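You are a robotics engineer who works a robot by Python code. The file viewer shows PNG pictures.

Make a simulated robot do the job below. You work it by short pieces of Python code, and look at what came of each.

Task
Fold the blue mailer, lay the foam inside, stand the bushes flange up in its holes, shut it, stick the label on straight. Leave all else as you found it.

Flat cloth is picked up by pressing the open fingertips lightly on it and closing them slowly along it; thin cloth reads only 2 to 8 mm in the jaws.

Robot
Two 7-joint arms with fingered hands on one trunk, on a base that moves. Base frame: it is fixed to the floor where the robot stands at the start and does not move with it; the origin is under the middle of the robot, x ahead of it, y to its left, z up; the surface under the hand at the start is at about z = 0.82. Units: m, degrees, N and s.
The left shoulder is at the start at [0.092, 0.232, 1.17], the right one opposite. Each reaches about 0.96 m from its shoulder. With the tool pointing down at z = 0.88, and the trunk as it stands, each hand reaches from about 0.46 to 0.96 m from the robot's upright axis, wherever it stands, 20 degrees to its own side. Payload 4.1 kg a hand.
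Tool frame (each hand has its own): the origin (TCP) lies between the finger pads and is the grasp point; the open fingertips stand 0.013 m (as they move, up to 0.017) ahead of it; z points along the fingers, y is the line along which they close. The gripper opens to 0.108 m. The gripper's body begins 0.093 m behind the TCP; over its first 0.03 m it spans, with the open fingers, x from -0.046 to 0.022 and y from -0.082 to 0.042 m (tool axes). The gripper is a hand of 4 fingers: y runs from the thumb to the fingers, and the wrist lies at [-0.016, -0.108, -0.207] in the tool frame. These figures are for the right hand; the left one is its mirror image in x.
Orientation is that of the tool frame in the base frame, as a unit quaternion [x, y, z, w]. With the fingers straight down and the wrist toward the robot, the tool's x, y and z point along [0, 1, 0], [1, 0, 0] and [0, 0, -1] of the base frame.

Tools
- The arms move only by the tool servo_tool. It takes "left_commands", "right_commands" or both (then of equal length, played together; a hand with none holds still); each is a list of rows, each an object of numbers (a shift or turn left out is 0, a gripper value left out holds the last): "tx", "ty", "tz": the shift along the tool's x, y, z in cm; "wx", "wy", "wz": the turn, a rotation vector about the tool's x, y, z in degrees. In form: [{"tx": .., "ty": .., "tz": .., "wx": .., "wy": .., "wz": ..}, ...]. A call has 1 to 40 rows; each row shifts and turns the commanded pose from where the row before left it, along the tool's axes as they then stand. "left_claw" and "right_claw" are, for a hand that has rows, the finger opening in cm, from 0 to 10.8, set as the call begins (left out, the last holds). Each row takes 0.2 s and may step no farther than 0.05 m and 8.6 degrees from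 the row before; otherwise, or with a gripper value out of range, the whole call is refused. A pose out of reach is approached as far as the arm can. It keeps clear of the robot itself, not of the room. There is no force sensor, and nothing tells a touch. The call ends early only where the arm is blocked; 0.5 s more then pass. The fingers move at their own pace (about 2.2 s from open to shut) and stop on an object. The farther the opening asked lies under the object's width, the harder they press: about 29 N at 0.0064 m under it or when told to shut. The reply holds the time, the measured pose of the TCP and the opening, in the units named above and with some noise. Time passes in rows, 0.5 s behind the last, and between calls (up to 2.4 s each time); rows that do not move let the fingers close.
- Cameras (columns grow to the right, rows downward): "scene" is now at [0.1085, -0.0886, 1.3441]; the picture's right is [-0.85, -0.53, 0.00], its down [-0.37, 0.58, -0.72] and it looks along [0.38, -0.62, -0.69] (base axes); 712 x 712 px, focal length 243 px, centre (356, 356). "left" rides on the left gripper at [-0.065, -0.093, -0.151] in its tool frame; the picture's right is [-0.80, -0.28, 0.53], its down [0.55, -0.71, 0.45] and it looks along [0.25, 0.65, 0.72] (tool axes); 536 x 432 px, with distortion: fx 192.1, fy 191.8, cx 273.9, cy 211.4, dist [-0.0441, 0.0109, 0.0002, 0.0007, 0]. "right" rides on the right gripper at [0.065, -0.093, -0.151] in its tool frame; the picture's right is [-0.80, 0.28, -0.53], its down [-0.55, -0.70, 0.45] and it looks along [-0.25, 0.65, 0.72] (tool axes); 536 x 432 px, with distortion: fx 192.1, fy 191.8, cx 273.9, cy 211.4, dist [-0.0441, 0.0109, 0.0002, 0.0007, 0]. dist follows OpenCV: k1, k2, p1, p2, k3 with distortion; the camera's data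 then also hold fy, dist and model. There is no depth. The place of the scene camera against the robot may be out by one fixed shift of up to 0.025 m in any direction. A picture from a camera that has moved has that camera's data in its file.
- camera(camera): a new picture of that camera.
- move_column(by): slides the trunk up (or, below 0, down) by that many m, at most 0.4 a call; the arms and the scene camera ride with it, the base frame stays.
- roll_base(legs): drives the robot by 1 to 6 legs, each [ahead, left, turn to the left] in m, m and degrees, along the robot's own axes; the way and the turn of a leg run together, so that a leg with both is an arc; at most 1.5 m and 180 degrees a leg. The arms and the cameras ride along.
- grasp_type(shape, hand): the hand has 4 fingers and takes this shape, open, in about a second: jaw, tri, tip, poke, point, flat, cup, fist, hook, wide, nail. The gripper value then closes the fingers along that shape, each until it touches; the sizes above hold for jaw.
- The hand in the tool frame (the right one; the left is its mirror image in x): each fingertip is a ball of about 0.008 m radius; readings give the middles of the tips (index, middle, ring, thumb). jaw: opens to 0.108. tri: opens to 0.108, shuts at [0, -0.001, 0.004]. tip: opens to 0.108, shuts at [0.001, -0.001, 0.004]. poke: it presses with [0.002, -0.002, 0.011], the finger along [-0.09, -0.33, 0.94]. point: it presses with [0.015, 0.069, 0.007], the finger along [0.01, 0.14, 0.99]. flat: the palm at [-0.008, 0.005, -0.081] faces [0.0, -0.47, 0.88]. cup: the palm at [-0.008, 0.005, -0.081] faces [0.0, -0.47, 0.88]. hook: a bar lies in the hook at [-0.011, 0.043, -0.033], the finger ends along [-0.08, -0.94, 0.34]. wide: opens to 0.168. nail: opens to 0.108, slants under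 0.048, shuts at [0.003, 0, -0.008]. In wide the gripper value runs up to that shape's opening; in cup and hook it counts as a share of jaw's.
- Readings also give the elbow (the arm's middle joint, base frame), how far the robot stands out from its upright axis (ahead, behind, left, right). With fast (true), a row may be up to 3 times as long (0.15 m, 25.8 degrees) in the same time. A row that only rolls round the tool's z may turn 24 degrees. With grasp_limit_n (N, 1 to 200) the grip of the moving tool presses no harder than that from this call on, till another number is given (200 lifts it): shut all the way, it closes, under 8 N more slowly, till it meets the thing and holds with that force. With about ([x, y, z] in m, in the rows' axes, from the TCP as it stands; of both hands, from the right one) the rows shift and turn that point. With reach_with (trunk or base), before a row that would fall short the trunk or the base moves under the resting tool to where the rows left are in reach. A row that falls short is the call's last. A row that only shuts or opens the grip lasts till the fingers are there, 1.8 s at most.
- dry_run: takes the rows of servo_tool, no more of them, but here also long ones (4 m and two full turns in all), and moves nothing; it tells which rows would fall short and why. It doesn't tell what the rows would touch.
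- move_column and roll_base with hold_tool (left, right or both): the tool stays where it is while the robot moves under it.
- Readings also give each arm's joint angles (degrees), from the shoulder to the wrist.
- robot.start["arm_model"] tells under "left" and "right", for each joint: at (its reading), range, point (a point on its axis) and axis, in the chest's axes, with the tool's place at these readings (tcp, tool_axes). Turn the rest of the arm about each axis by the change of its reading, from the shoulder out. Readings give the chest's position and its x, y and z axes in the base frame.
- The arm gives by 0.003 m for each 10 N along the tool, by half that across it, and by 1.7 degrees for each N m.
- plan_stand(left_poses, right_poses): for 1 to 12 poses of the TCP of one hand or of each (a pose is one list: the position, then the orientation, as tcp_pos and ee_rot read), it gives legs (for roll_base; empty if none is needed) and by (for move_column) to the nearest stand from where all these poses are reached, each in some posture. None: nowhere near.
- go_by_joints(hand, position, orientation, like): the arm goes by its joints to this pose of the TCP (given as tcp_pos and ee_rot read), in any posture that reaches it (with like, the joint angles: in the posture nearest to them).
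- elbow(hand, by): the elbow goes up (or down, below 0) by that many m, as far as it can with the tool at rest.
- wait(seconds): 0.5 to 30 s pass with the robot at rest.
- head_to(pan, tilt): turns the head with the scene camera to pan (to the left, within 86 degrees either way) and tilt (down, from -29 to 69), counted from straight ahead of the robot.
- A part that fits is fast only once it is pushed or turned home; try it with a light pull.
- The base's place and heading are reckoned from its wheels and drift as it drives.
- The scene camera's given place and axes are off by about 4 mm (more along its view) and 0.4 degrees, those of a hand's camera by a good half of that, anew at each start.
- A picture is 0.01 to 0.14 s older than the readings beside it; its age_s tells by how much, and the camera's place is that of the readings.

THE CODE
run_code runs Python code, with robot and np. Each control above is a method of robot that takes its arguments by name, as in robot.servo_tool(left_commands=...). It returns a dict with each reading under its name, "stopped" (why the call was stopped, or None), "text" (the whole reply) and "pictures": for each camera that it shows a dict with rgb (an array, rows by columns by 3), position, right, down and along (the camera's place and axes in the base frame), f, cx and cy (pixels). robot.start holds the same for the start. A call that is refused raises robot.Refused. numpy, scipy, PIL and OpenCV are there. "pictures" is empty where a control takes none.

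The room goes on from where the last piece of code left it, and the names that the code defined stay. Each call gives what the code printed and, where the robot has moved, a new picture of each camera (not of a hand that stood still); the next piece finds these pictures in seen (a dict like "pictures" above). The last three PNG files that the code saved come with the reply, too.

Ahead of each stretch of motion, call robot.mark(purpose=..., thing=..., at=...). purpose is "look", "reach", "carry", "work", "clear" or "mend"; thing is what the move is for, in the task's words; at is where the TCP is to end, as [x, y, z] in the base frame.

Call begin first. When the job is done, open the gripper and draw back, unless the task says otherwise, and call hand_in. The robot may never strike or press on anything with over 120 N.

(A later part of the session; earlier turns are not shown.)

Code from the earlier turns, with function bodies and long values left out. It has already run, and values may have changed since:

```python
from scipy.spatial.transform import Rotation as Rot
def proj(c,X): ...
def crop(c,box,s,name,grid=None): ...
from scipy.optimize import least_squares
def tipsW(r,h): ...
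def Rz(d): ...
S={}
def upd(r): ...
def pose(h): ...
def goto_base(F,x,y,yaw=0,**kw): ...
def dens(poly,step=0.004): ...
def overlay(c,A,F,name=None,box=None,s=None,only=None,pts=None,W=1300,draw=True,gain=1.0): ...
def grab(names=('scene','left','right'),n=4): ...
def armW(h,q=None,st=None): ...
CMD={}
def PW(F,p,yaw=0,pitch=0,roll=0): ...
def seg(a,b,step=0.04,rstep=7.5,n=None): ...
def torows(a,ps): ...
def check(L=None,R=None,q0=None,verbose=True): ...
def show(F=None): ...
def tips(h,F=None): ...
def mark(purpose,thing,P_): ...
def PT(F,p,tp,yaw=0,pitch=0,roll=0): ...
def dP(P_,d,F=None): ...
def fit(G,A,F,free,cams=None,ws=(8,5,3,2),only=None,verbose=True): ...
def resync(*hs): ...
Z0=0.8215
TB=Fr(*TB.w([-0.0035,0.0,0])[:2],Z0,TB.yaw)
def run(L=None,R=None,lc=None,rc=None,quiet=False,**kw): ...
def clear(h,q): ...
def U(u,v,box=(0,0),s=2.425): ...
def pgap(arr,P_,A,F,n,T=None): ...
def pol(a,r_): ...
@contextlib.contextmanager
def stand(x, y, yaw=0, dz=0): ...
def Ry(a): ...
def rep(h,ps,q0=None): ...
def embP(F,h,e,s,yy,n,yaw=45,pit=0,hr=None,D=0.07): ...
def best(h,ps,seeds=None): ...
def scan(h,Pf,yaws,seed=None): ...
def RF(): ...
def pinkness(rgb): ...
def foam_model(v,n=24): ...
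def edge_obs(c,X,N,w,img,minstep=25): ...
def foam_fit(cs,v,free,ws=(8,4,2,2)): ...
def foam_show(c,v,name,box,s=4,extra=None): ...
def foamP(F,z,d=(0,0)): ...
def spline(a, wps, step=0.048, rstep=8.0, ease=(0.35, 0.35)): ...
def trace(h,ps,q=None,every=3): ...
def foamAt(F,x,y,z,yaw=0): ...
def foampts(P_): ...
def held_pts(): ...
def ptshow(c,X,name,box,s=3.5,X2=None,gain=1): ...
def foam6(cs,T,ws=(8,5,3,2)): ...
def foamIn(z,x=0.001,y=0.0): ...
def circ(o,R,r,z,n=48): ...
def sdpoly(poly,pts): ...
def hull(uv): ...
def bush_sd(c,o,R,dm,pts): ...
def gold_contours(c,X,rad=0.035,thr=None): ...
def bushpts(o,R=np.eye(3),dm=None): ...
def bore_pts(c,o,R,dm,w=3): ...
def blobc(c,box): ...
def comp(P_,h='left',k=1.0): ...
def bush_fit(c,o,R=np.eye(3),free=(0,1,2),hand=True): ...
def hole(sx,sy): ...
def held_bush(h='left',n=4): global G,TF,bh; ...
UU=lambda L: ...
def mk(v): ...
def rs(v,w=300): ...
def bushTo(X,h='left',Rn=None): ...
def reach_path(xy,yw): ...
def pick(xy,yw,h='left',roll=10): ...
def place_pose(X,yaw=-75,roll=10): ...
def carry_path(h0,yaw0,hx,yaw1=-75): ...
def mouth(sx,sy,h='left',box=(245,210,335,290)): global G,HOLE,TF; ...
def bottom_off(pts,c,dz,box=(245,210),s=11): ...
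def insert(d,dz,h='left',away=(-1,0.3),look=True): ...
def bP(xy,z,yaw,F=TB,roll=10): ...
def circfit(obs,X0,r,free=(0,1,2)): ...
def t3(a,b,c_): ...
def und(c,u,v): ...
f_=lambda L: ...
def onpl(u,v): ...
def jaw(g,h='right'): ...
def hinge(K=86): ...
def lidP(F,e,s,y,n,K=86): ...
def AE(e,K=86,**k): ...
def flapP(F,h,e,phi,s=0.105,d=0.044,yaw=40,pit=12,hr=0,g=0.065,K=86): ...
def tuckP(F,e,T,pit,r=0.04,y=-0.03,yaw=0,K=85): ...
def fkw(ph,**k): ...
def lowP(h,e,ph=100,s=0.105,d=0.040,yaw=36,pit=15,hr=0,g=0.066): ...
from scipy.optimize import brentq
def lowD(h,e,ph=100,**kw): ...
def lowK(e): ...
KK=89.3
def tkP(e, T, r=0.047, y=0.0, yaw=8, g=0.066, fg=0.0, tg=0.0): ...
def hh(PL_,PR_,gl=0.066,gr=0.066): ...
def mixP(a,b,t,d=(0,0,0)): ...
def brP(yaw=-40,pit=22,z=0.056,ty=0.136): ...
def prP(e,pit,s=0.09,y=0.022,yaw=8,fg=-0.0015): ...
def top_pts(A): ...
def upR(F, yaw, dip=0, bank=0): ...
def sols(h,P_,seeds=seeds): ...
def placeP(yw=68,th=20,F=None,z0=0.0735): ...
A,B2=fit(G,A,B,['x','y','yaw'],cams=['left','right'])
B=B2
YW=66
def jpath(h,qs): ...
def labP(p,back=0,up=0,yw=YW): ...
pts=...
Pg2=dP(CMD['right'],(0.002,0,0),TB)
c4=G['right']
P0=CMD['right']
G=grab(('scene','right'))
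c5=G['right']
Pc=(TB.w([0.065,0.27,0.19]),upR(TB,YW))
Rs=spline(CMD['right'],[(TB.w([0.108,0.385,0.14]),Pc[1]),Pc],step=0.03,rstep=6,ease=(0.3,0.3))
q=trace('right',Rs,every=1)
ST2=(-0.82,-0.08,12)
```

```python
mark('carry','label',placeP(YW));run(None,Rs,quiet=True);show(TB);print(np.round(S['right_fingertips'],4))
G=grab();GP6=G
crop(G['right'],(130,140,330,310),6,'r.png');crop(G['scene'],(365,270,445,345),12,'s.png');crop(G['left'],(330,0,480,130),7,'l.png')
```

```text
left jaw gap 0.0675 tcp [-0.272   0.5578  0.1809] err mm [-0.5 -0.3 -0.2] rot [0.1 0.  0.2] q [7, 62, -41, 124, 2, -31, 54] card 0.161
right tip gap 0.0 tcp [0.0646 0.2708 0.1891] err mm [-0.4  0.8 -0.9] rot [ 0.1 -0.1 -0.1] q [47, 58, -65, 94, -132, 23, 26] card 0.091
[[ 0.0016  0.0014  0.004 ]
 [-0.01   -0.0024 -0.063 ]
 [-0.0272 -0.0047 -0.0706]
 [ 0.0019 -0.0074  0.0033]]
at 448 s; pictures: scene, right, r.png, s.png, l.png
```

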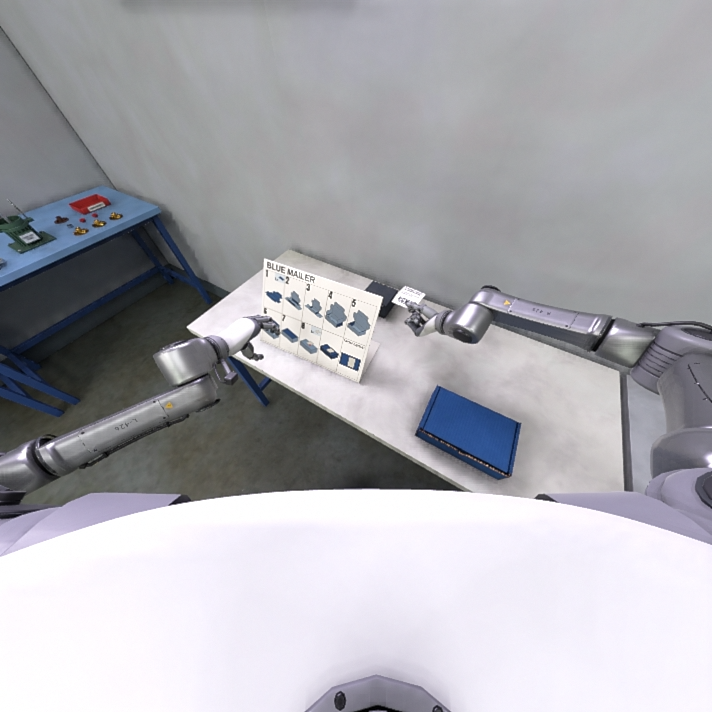

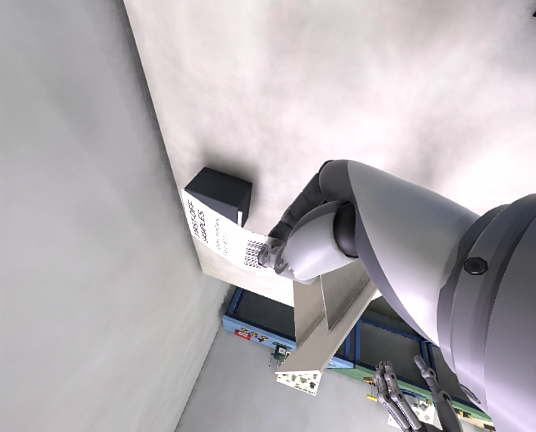

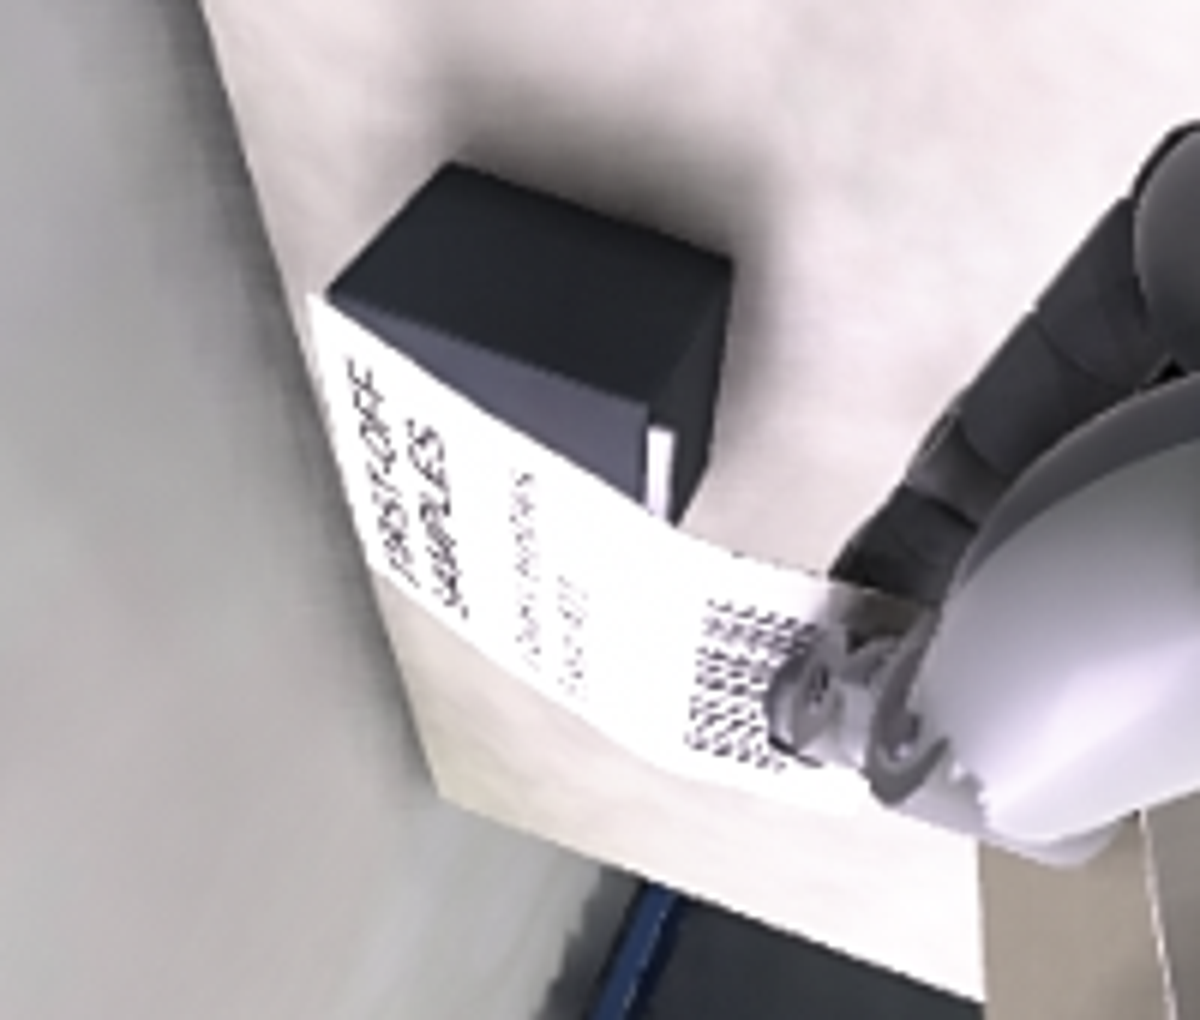

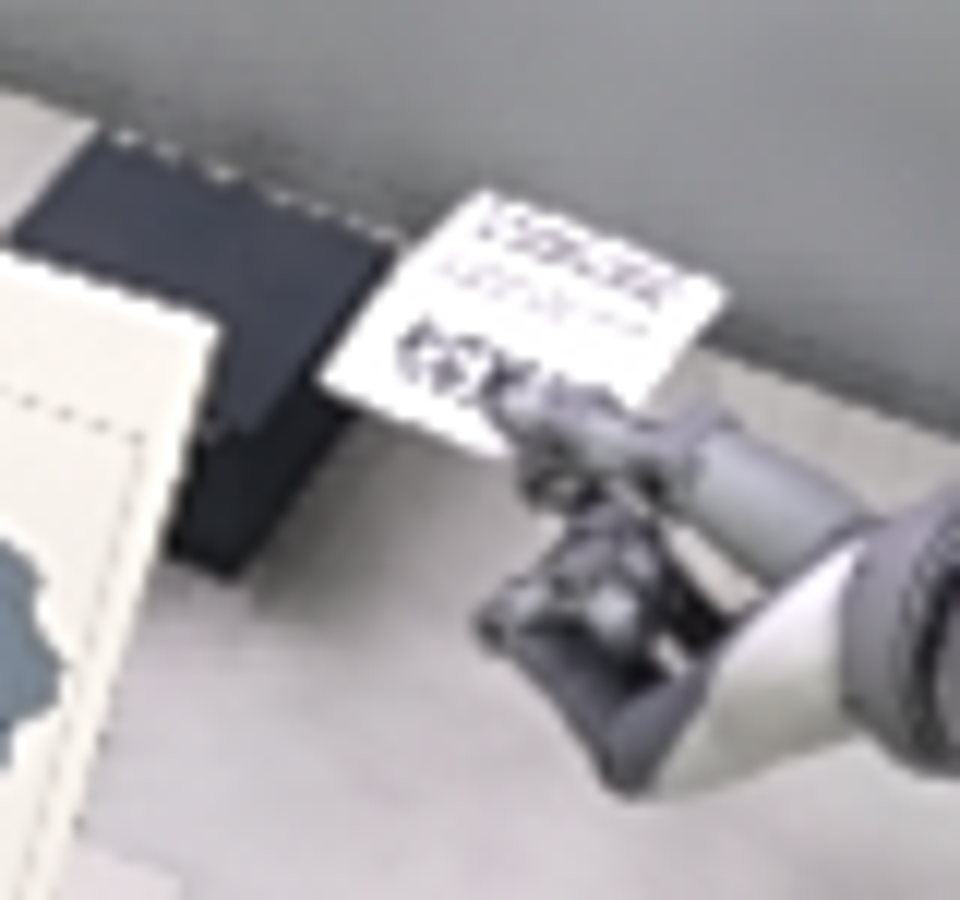

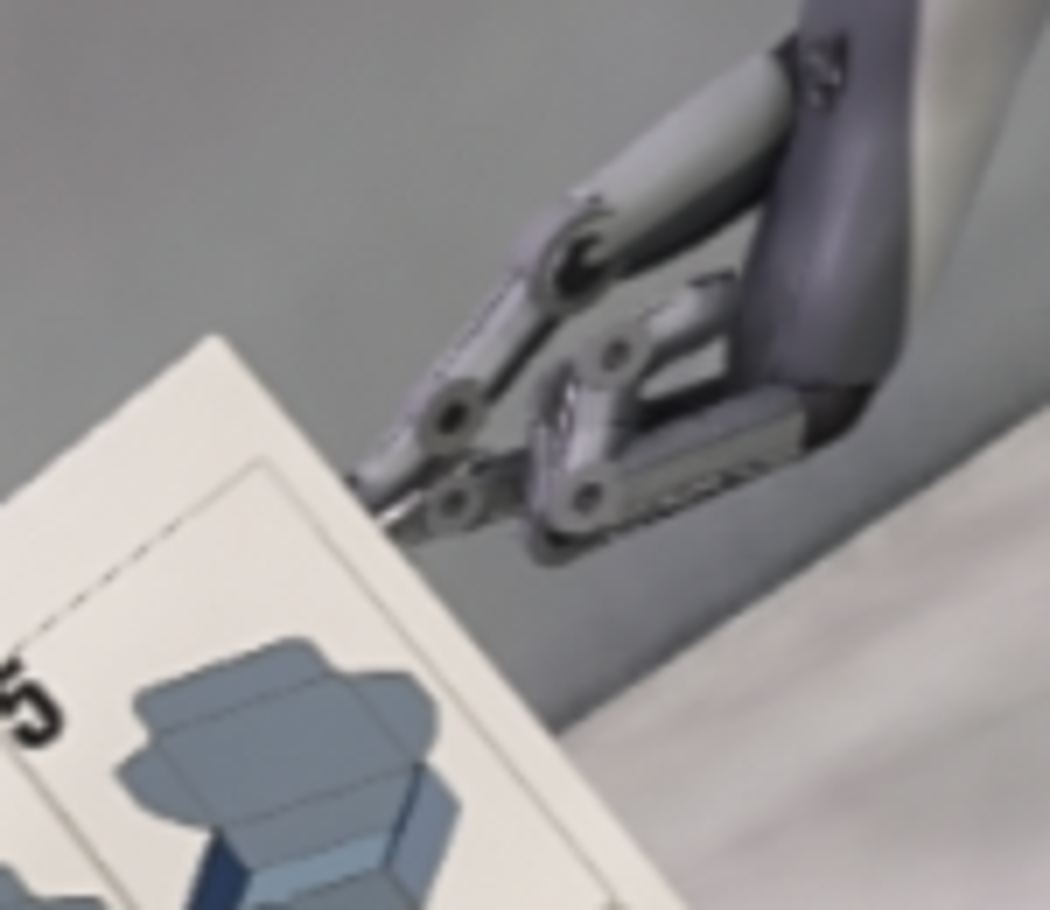

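```python
mark('carry','label',placeP(YW))
r=goto_base(TB,*ST2);print(r['stopped'],TB.l([*S['robot x, y, heading'][:2],Z0]),S['robot x, y, heading'][2]-TB.yaw);resync()
G=grab();GQ1=G
A,B2=fit(G,A,B,['x','y','yaw'],cams=['left','scene'],ws=(10,8,5,3,2));show(B2)
overlay(G['left'],A,B2,'l.png',box=(280,40,520,280),gain=1.3,only=['F','lid','oL']);overlay(G['scene'],A,B2,'s.png',box=(340,280,480,400),only=['F','lid','oL']);overlay(G['right'],A,B2,'r.png',box=(140,100,480,400),only=['F','lid','oR'])
```

```text
None [-0.8192 -0.0808  0.    ] 11.574973233008631
{'left': (255, 0.63), 'scene': (351, 0.54)} pose [-0.1564 -0.0427  0.    ] 0.8 z 0.8215 {'K': 89.3, 'lid': 90.7, 'dR': 90.0, 'eKR': 90.0, 'eKL': 90.0, 'T': 88.0, 'dL': 90.0, 'F': 84.0, 'eFL': 90.0, 'eFR': 90.0, 'oR': 89.0, 'rollR': 180.0, 'oL': 90.0, 'sL': 41.4, 'iL': 0.0, 'rollL': 180.0}
left jaw gap 0.0675 tcp [-0.1742  0.3248  0.1814] err mm [-0.1 -0.5 -0.3] rot [0. 0. 0.] q [7, 62, -41, 124, 2, -31, 54] card 0.232
right tip gap 0.0 tcp [ 0.0486 -0.0579  0.1902] err mm [0.8 0.2 0.4] rot [0. 0. 0.] q [47, 57, -65, 94, -131, 23, 26] card 0.414
at 450 s; pictures: scene, right, left, l.png, s.png, r.png
```

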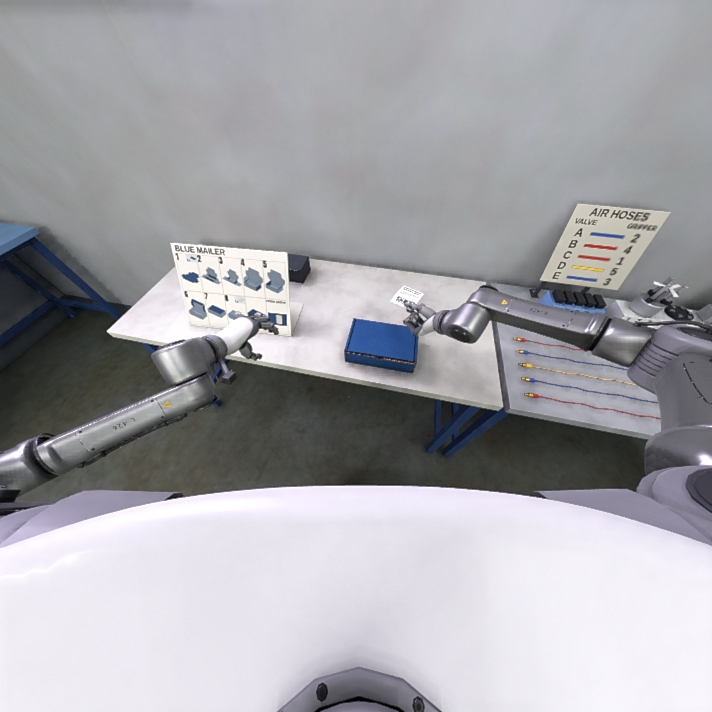

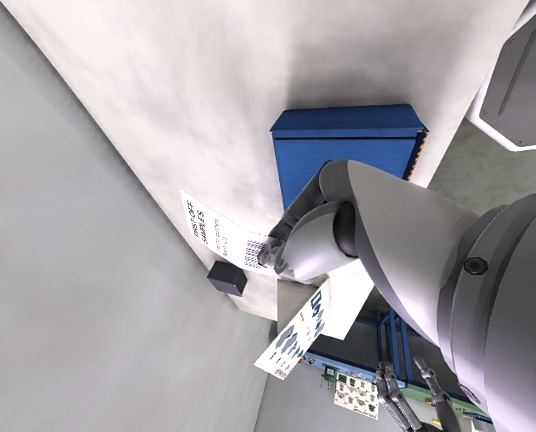

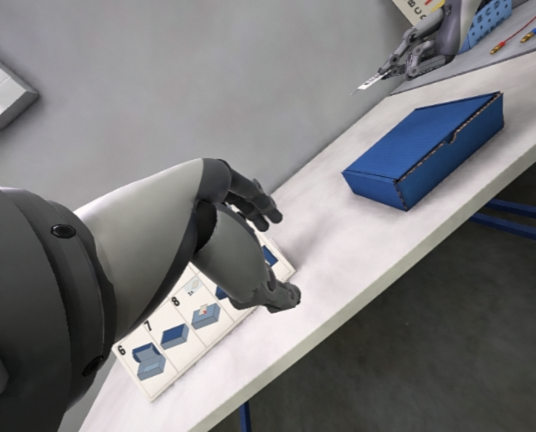

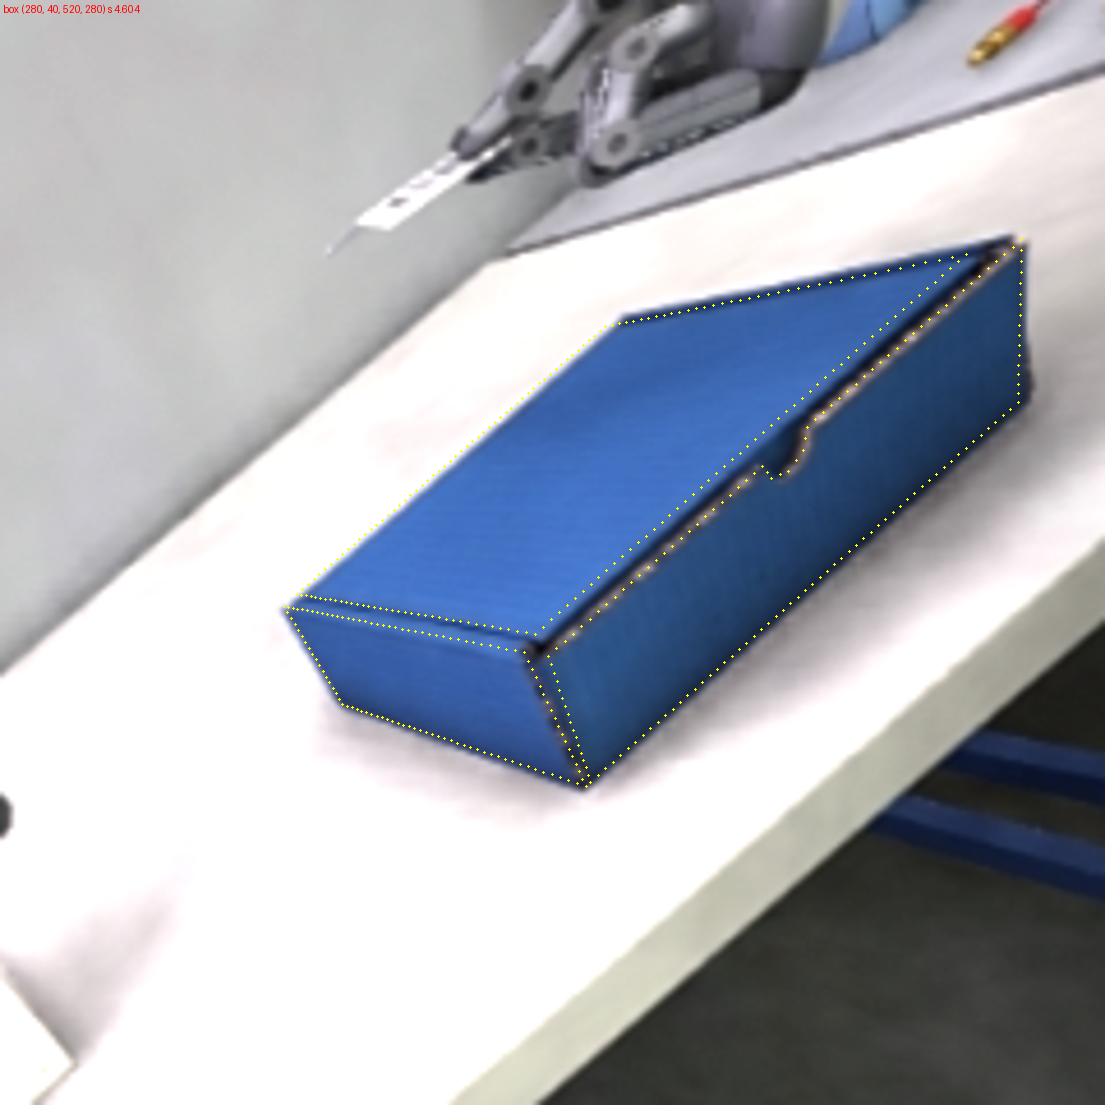

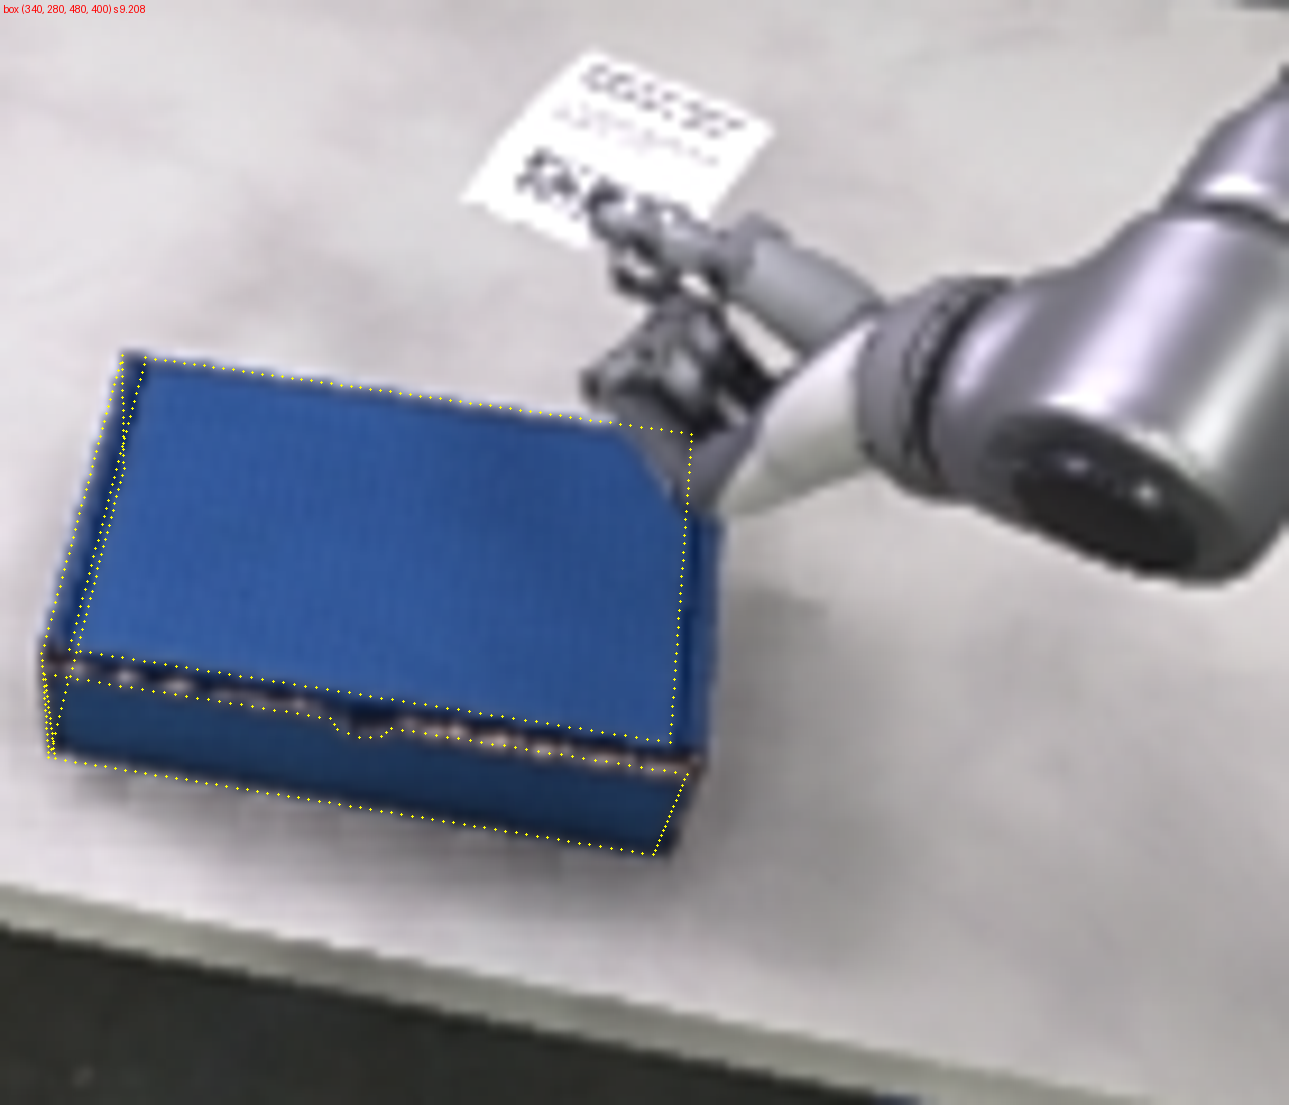

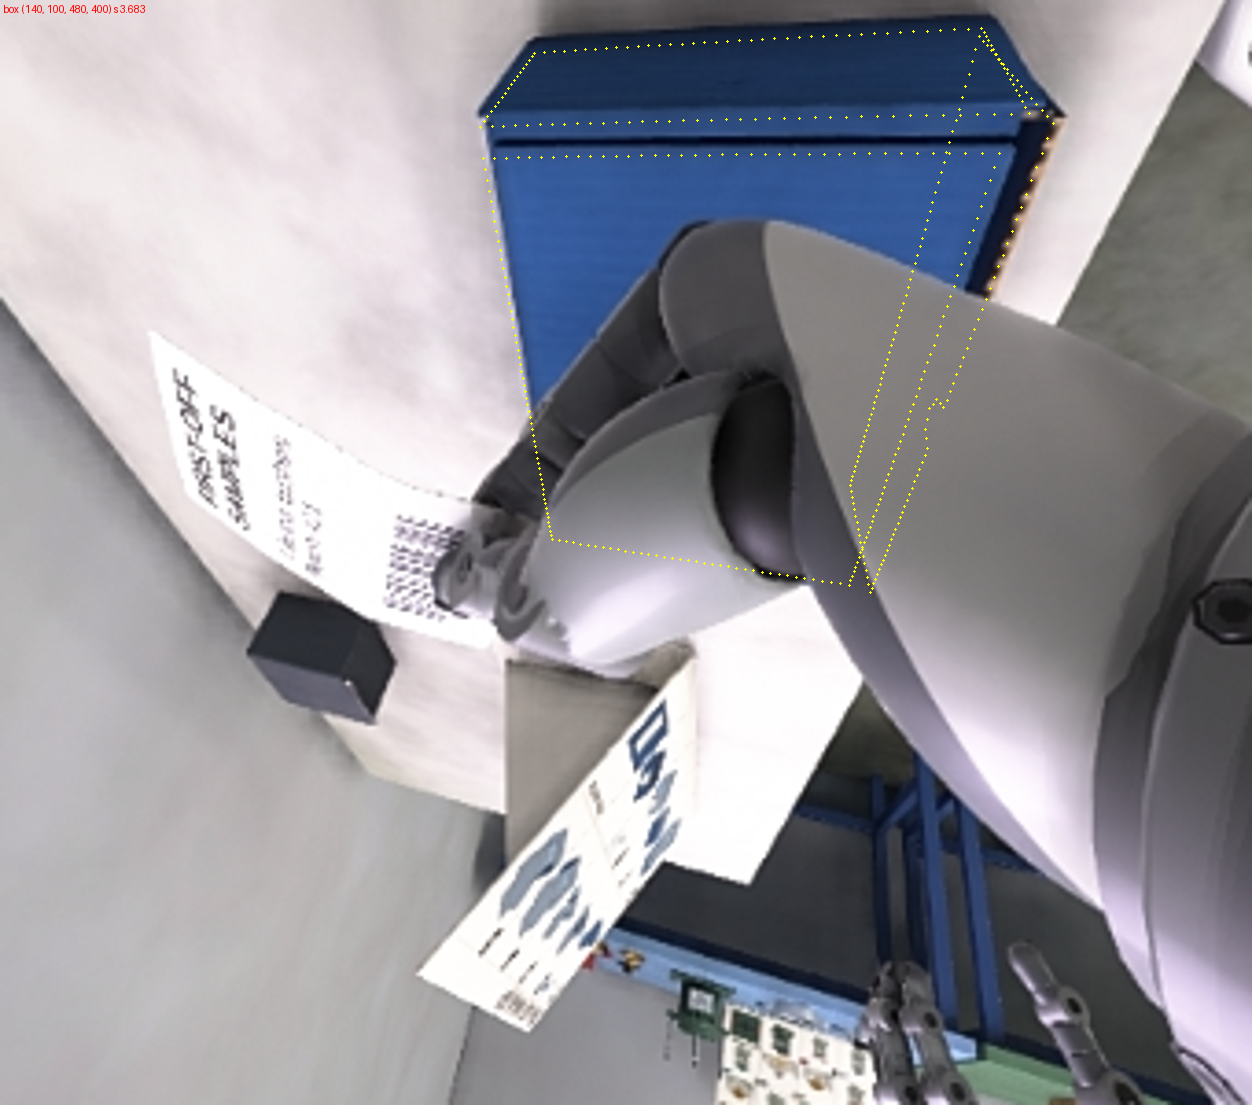

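```python
B=B2;LW,LLn=0.0765,0.1155
def labM(v):
    # v: front-mid point (3) in frame, yaw, pitch (down +), roll, bend1, bend2 ; returns 4x2x3 grid (row front..rear, col right/left)
    R=Rz(v[3])@Ry(v[4])@Rot.from_euler('x',v[5],degrees=True).as_matrix();p=np.array(v[:3],float);o=[]
    for i in range(4):
        o.append([p-R[:,1]*LW/2,p+R[:,1]*LW/2])
        if i<3:
            if i: R=R@Ry(v[5+i])
            p=p+R[:,0]*LLn/3
    return np.array(o)
def outline(g,n=10):
    c=[g[0,0],g[1,0],g[2,0],g[3,0],g[3,1],g[2,1],g[1,1],g[0,1],g[0,0]];return np.vstack([np.linspace(a,b,n,endpoint=False) for a,b in zip(c[:-1],c[1:])])
br=(140,100,480,400);bs=(340,280,480,400);bl=(280,40,520,280)
ob=[('right',(3,0),U(149,329,br,3.683)),('right',(3,1),U(187,497,br,3.683)),('right',(0,1),U(486,649,br,3.683)),('right',(1,0),U(392,480,br,3.683)),('right',(1,1),U(378,620,br,3.683)),
    ('scene',(3,1),U(590,45,bs,9.208)),('scene',(3,0),U(780,128,bs,9.208)),('scene',(0,1),U(455,198,bs,9.208)),('left',(3,1),U(326,255,bl,4.604)),('left',(0,1),U(388,231,bl,4.604)),('left',(1,1),U(355,222,bl,4.604))]
pin=B.l(pose('right')[0]+pose('right')[1]@[0.0017,-0.003,0.0037])
def rs(v):
    g=labM(v[:8]);o=[]
    for k,ij,uv in ob: o.append((proj(G[k],B.w(g[ij]+(0 if k=='right' else v[8:11])))[0]-uv)*(1 if k=='right' else 0.7))
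    n=np.cross(g[1,0]-g[0,0],g[0,1]-g[0,0]);n/=np.linalg.norm(n)
    return np.r_[np.concatenate(o),(pin-g[0,0])@n*1000,v[8:11]*300,(v[7]-3)*0.1]
s=least_squares(rs,np.r_[pin+[-0.011,0.011,0],-18,0,0,15,3,0,0,0],x_scale=[.001]*3+[1]*5+[.001]*3);v=s.x;print(v.round(4),np.abs(s.fun).round(1));print(pin,labM(v).round(4).tolist())
print('hand yaw in box',np.degrees(np.arctan2(*(B.R.T@pose('right')[1][:,2])[[1,0]])))
ptshow(G['right'],B.w(outline(labM(v))),'r.png',(170,175,300,290),8);ptshow(G['scene'],B.w(outline(labM(v))+v[8:11]),'s.png',(380,275,435,320),18)
```

```text
[  0.0416  -0.0415   0.1911 -20.9304  -5.8588   1.4971  16.8643   3.7866   0.0022   0.0005  -0.0001] [0.3 0.3 0.1 0.6 1.2 0.6 0.3 0.3 1.5 0.2 0.1 0.7 0.4 0.1 0.2 0.5 0.4 0.2 0.1 0.8 0.1 0.  0.8 0.6 0.1 0.  0.1]
[ 0.0524 -0.0564  0.1932] [[[0.0281, -0.0773, 0.1901], [0.0552, -0.0058, 0.1921]], [[0.0638, -0.0909, 0.194], [0.091, -0.0194, 0.196]], [[0.0992, -0.1042, 0.1867], [0.1264, -0.0327, 0.1886]], [[0.1341, -0.1171, 0.1768], [0.1613, -0.0456, 0.1788]]]
hand yaw in box 46.56572642390343
at 450 s; pictures: r.png, s.png
```

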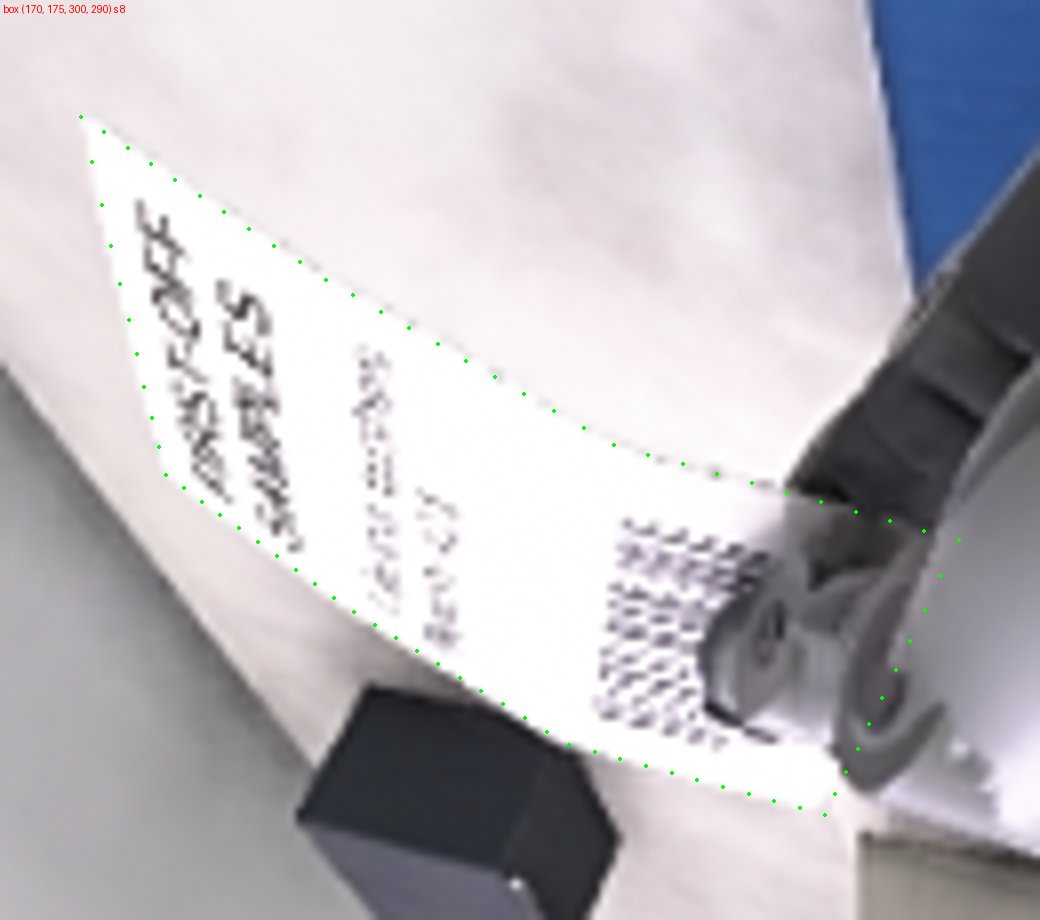

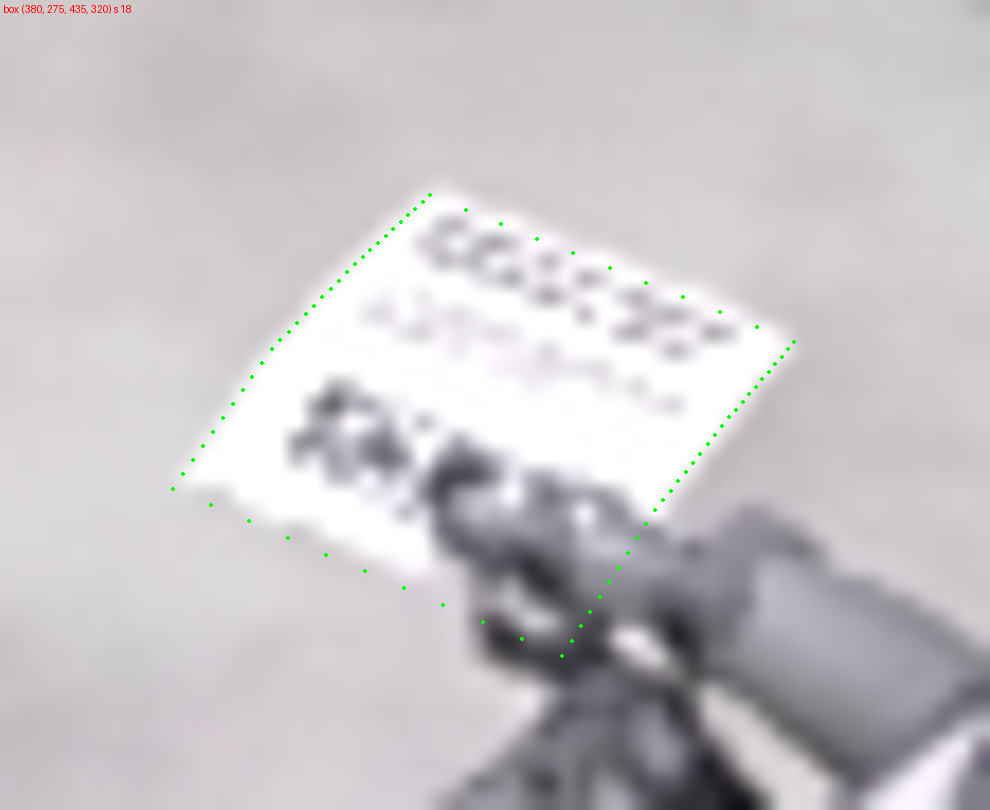

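```python
def setgrip(v,F):
    global GT
    R=F.R@Rz(v[3])@Ry(v[4])@Rot.from_euler('x',v[5],degrees=True).as_matrix();p,Rt=pose('right');GT=(Rt.T@(F.w(v[:3])-p),Rt.T@R)
setgrip(v,B);SL=LLn/3
def chainq(beta,hz,uk=8.7):
    # first-part slope beta, its front edge hz above the lid: slopes of parts 2,3, reach and far-edge height
    def sol(N):
        a2=a3=beta
        for _ in range(60):
            c2,c3=np.cos(np.radians([a2,a3]));a2=beta+uk*(1.5*c2+0.5*c3-N*(c2+c3));a3=a2+uk*(0.5-N)*c3
        return a2,a3,hz-SL*np.sin(np.radians([beta,a2,a3])).sum()
    N=0 if sol(0)[2]>0 else brentq(lambda N:sol(N)[2],0,3)
    a2,a3,z=sol(N);return a2,a3,SL*np.cos(np.radians([beta,a2,a3])).sum(),z
ZL=0.0726;XF=0.0568;YT=-0.020
def holdP(beta,hz,reach=None,F=None,dy=0,dyaw=0):
    F=F or B;reach=reach or chainq(beta,hz)[2];R=F.R@Rz(dyaw)@Ry(beta);Rt=R@GT[1].T
    return F.w([XF-reach,YT+dy,ZL+hz])-Rt@GT[0],Rt
TIPH=np.array([[0.0016,0.0014,0.004,0.008],[0.004,0.016,-0.014,0.009],[0.006,0.033,-0.038,0.011],[0.009,0.033,-0.061,0.011],[0.009,0.031,-0.084,0.013],[-0.01,0.033,-0.038,0.011],[-0.028,0.033,-0.042,0.011],[-0.028,0.031,-0.084,0.013],
 [0.0019,-0.0074,0.0033,0.009],[0,-0.022,-0.016,0.01],[-0.002,-0.03,-0.046,0.012],[0,-0.03,-0.08,0.02],[-0.013,0,-0.11,0.035],[-0.016,-0.05,-0.14,0.034],[-0.016,-0.108,-0.207,0.055],[0.07,-0.097,-0.16,0.024]])
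def lowgap(P_):
    d=[pgap(TIPH,P_,A,B,n)[:2] for n in('lid','sR','F')];d=min(d);return round(float(d[0])*1000,1),d[1]
for beta,hz in[(8,0.06),(10,0.052),(12,0.047),(15,0.045),(18,0.044),(22,0.043),(26,0.042)]:
    P=holdP(beta,hz);print(beta,hz,np.round(chainq(beta,hz),4),B.l(P[0]).round(4),lowgap(P))
ptshow(G['left'],pose('right')[0]+TIPH[:,:3]@pose('right')[1].T,'l.png',(350,0,490,110),8,gain=1.3)
```

```text
8 0.06 [23.7941 27.6474  0.1075  0.0212] [-0.0388 -0.0328  0.1291] (16.5, 2)
10 0.052 [25.5639 29.3554  0.1062  0.0098] [-0.0377 -0.0328  0.1207] (8.7, 2)
12 0.047 [27.3211 31.0479  0.1048  0.0015] [-0.0365 -0.0328  0.1153] (3.9, 2)
15 0.045 [26.2209 27.9161  0.1057  0.    ] [-0.0376 -0.0328  0.1127] (2.3, 2)
18 0.044 [24.8912 24.3899  0.1066 -0.    ] [-0.0387 -0.0328  0.1111] (1.8, 2)
22 0.043 [23.4477 20.143   0.1072 -0.    ] [-0.0397 -0.0328  0.1094] (1.6, 2)
26 0.042 [22.1122 16.0285  0.1073  0.    ] [-0.0403 -0.0328  0.1076] (1.5, 2)
at 450 s; pictures: l.png
```

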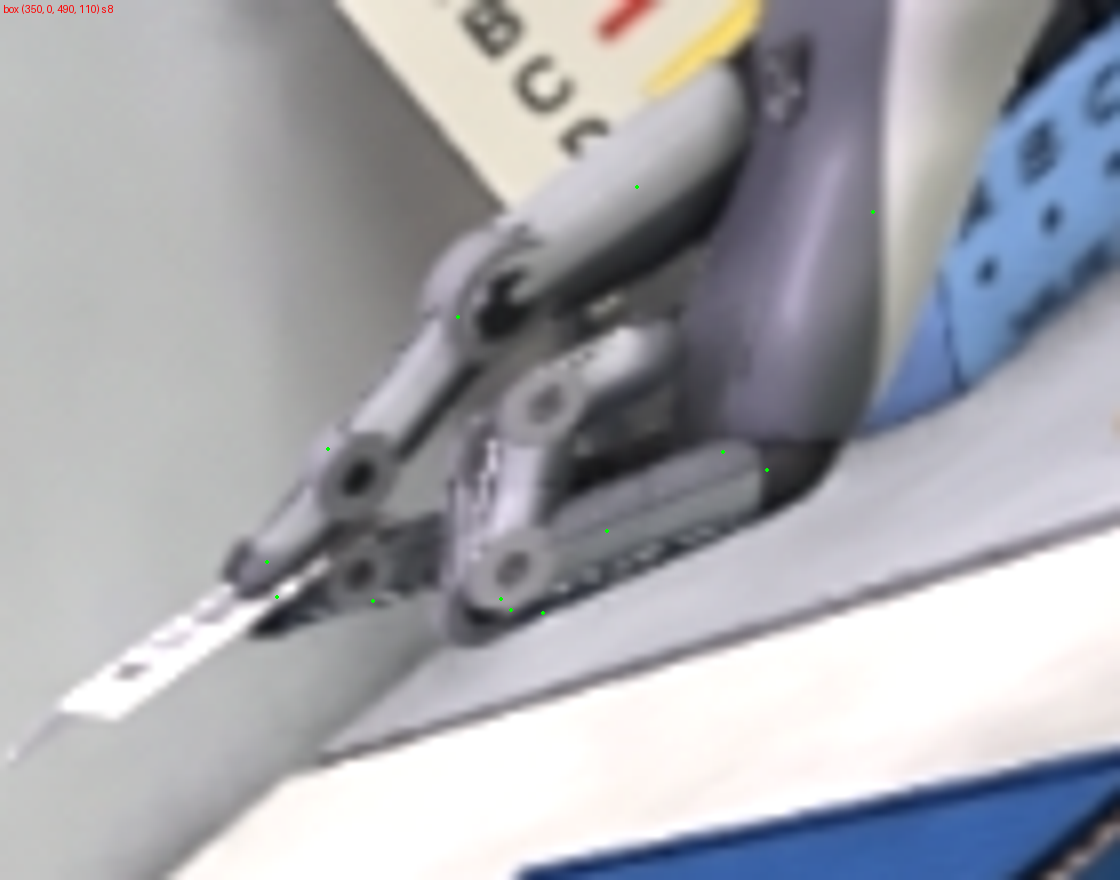

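```python
TIPH[[2,5,6],1]=[0.028,0.030,0.026];TIPH[[2,5,6],3]=0.01;TIPH[1,1]=0.012
for beta,hz in[(28,0.040),(31,0.038),(33,0.037),(36,0.036)]:
    P=holdP(beta,hz);print(beta,hz,np.round(chainq(beta,hz),4),B.l(P[0]).round(4),lowgap(P))
Ph=holdP(10,0.056)
Rs=spline(CMD['right'],[(B.w([-0.02,-0.037,0.158]),mixP(CMD['right'],Ph,0.75)[1]),Ph],step=0.025,rstep=5)
LY=-65
def pressP(x,y=YT,z=0.0,yaw=LY):
    return PT(B,[x,y,ZL+z],[0.0,0.0,0.012],yaw,0)
Lh=dP(pressP(0.042),(0.004,0.05,0.045))
Ls=spline(CMD['left'],[(B.w([-0.02,0.13,0.165]),mixP(CMD['left'],Lh,0.7)[1]),Lh],step=0.04,rstep=6)
q=check(Ls,Rs);print(len(Ls),len(Rs))
def hh2(PL_,PR_,g=0.015):
    a=jaw(g,'left');b=TIPH;X=PL_[0]+a[:,:3]@PL_[1].T;Y=PR_[0]+b[:,:3]@PR_[1].T
    D=np.linalg.norm(X[:,None]-Y[None],axis=2)-a[:,3:]-b[:,3];i,j=np.unravel_index(D.argmin(),D.shape);return round(float(D.min()),3),int(i),int(j)
print(hh2(Lh,Ph),hh2(pressP(0.04),holdP(33,0.037)))
R2=[holdP(b,h) for b,h in[(12,0.046),(17,0.043),(22,0.041),(28,0.039),(33,0.037)]];check(seg(Lh,pressP(0.04),n=5),R2,q0=q)
print(robot.dry_run(left_commands=torows(CMD['left'],Ls))['text'][:100],robot.dry_run(right_commands=torows(CMD['right'],Rs+R2))['text'][:100])
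```

```text
28 0.04 [20.5614 12.6079  0.1076  0.    ] [-0.0409 -0.0328  0.1053] (3.9, 3)
31 0.038 [18.9021  8.5124  0.1075  0.    ] [-0.0411 -0.0328  0.1028] (3.0, 3)
33 0.037 [18.0244  6.1411  0.1072  0.    ] [-0.0411 -0.0328  0.1014] (2.8, 3)
36 0.036 [17.0418  3.1076  0.1064  0.    ] [-0.0408 -0.0328  0.1   ] (3.0, 3)
left n 12 err 0.000 margin 20 card 0.195 wall 0.414 table 0.179 q [ 74.  20. -83.  65.  97. -38. -25.]
right n 8 err 0.000 margin 37 card 0.396 wall 0.479 table 0.065 q [ 42.  55. -74.  87. -64.  25. -45.]
arm-arm 0.083 at 11
12 8
(0.071, 11, 8) (0.052, 24, 8)
left n 5 err 0.000 margin 34 card 0.229 wall 0.415 table 0.134 q [ 70.  11. -81.  57.  92. -38. -25.]
right n 5 err 0.000 margin 60 card 0.393 wall 0.477 table 0.056 q [ 44.  50. -73.  75. -52.  45. -42.]
arm-arm 0.049 at 4
every row is in reach
left fingertips at the last pose, as now bent (base frame): [[0.326, -0.627, 0 every row is in reach
right fingertips at the last pose, as now bent (base frame): [[0.23, -0.624, 0
at 450 s; pictures: scene
```

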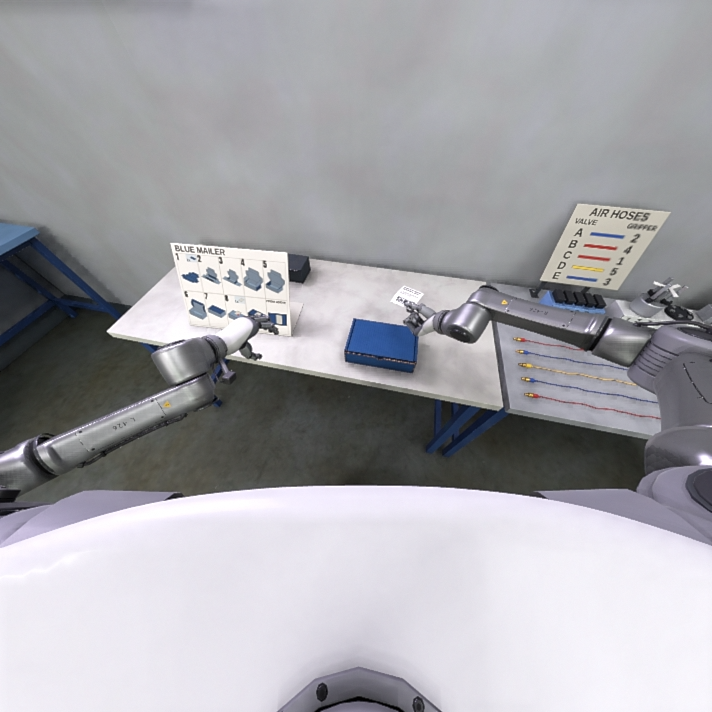

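```python
LY=-60
def pressP(x,y=YT,z=0.0): return PT(B,[x,y,ZL+z],[0.0,0.0,0.012],LY,0)
Lh=dP(pressP(0.042),(0.004,0.05,0.045))
Ls=spline(CMD['left'],[(B.w([-0.02,0.13,0.165]),mixP(CMD['left'],Lh,0.7)[1]),Lh],step=0.04,rstep=6)
mark('carry','label',holdP(33,0.037));run(Ls,Rs,lc=1.5)
G=grab(n=6);GQ2=G
def curlab(F=None,b1=None):
    F=F or B;p,Rt=pose('right');R=F.R.T@Rt@GT[1];e=Rot.from_matrix(R).as_euler('ZYX',degrees=True);a2,a3,_,_=chainq(e[1],1);return np.r_[F.l(p+Rt@GT[0]),e,a2-e[1],a3-a2]
v0=curlab();print(v0.round(4))
lid_o=dens(B.w(top_pts(AE(0,KK))-[0,0,0.0015]))
ptshow(G['right'],B.w(outline(labM(v0))),'r.png',(140,90,380,330),5,X2=lid_o);ptshow(G['left'],B.w(outline(labM(v0))),'l.png',(230,90,520,380),4,X2=lid_o,gain=1.3);ptshow(G['scene'],B.w(outline(labM(v0))),'s.png',(335,300,430,380),12,X2=lid_o)
```

```text
left jaw gap 0.0139 tcp [0.0466 0.031  0.129 ] err mm [ 0.6  1.  -0.6] rot [0.1 0.1 0.2] q [72, 22, -84, 70, 88, -36, -13] card 0.233
right tip gap 0.0 tcp [-0.0377 -0.0311  0.1235] err mm [-0.   1.7 -1.2] rot [ 0.4 -0.  -0.2] q [42, 55, -73, 87, -65, 24, -45] card 0.397
[-0.0494 -0.0183  0.1274  0.0076  9.6366  0.2782 15.6067  3.8029]
at 454 s; pictures: scene, right, left, r.png, l.png, s.png
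```

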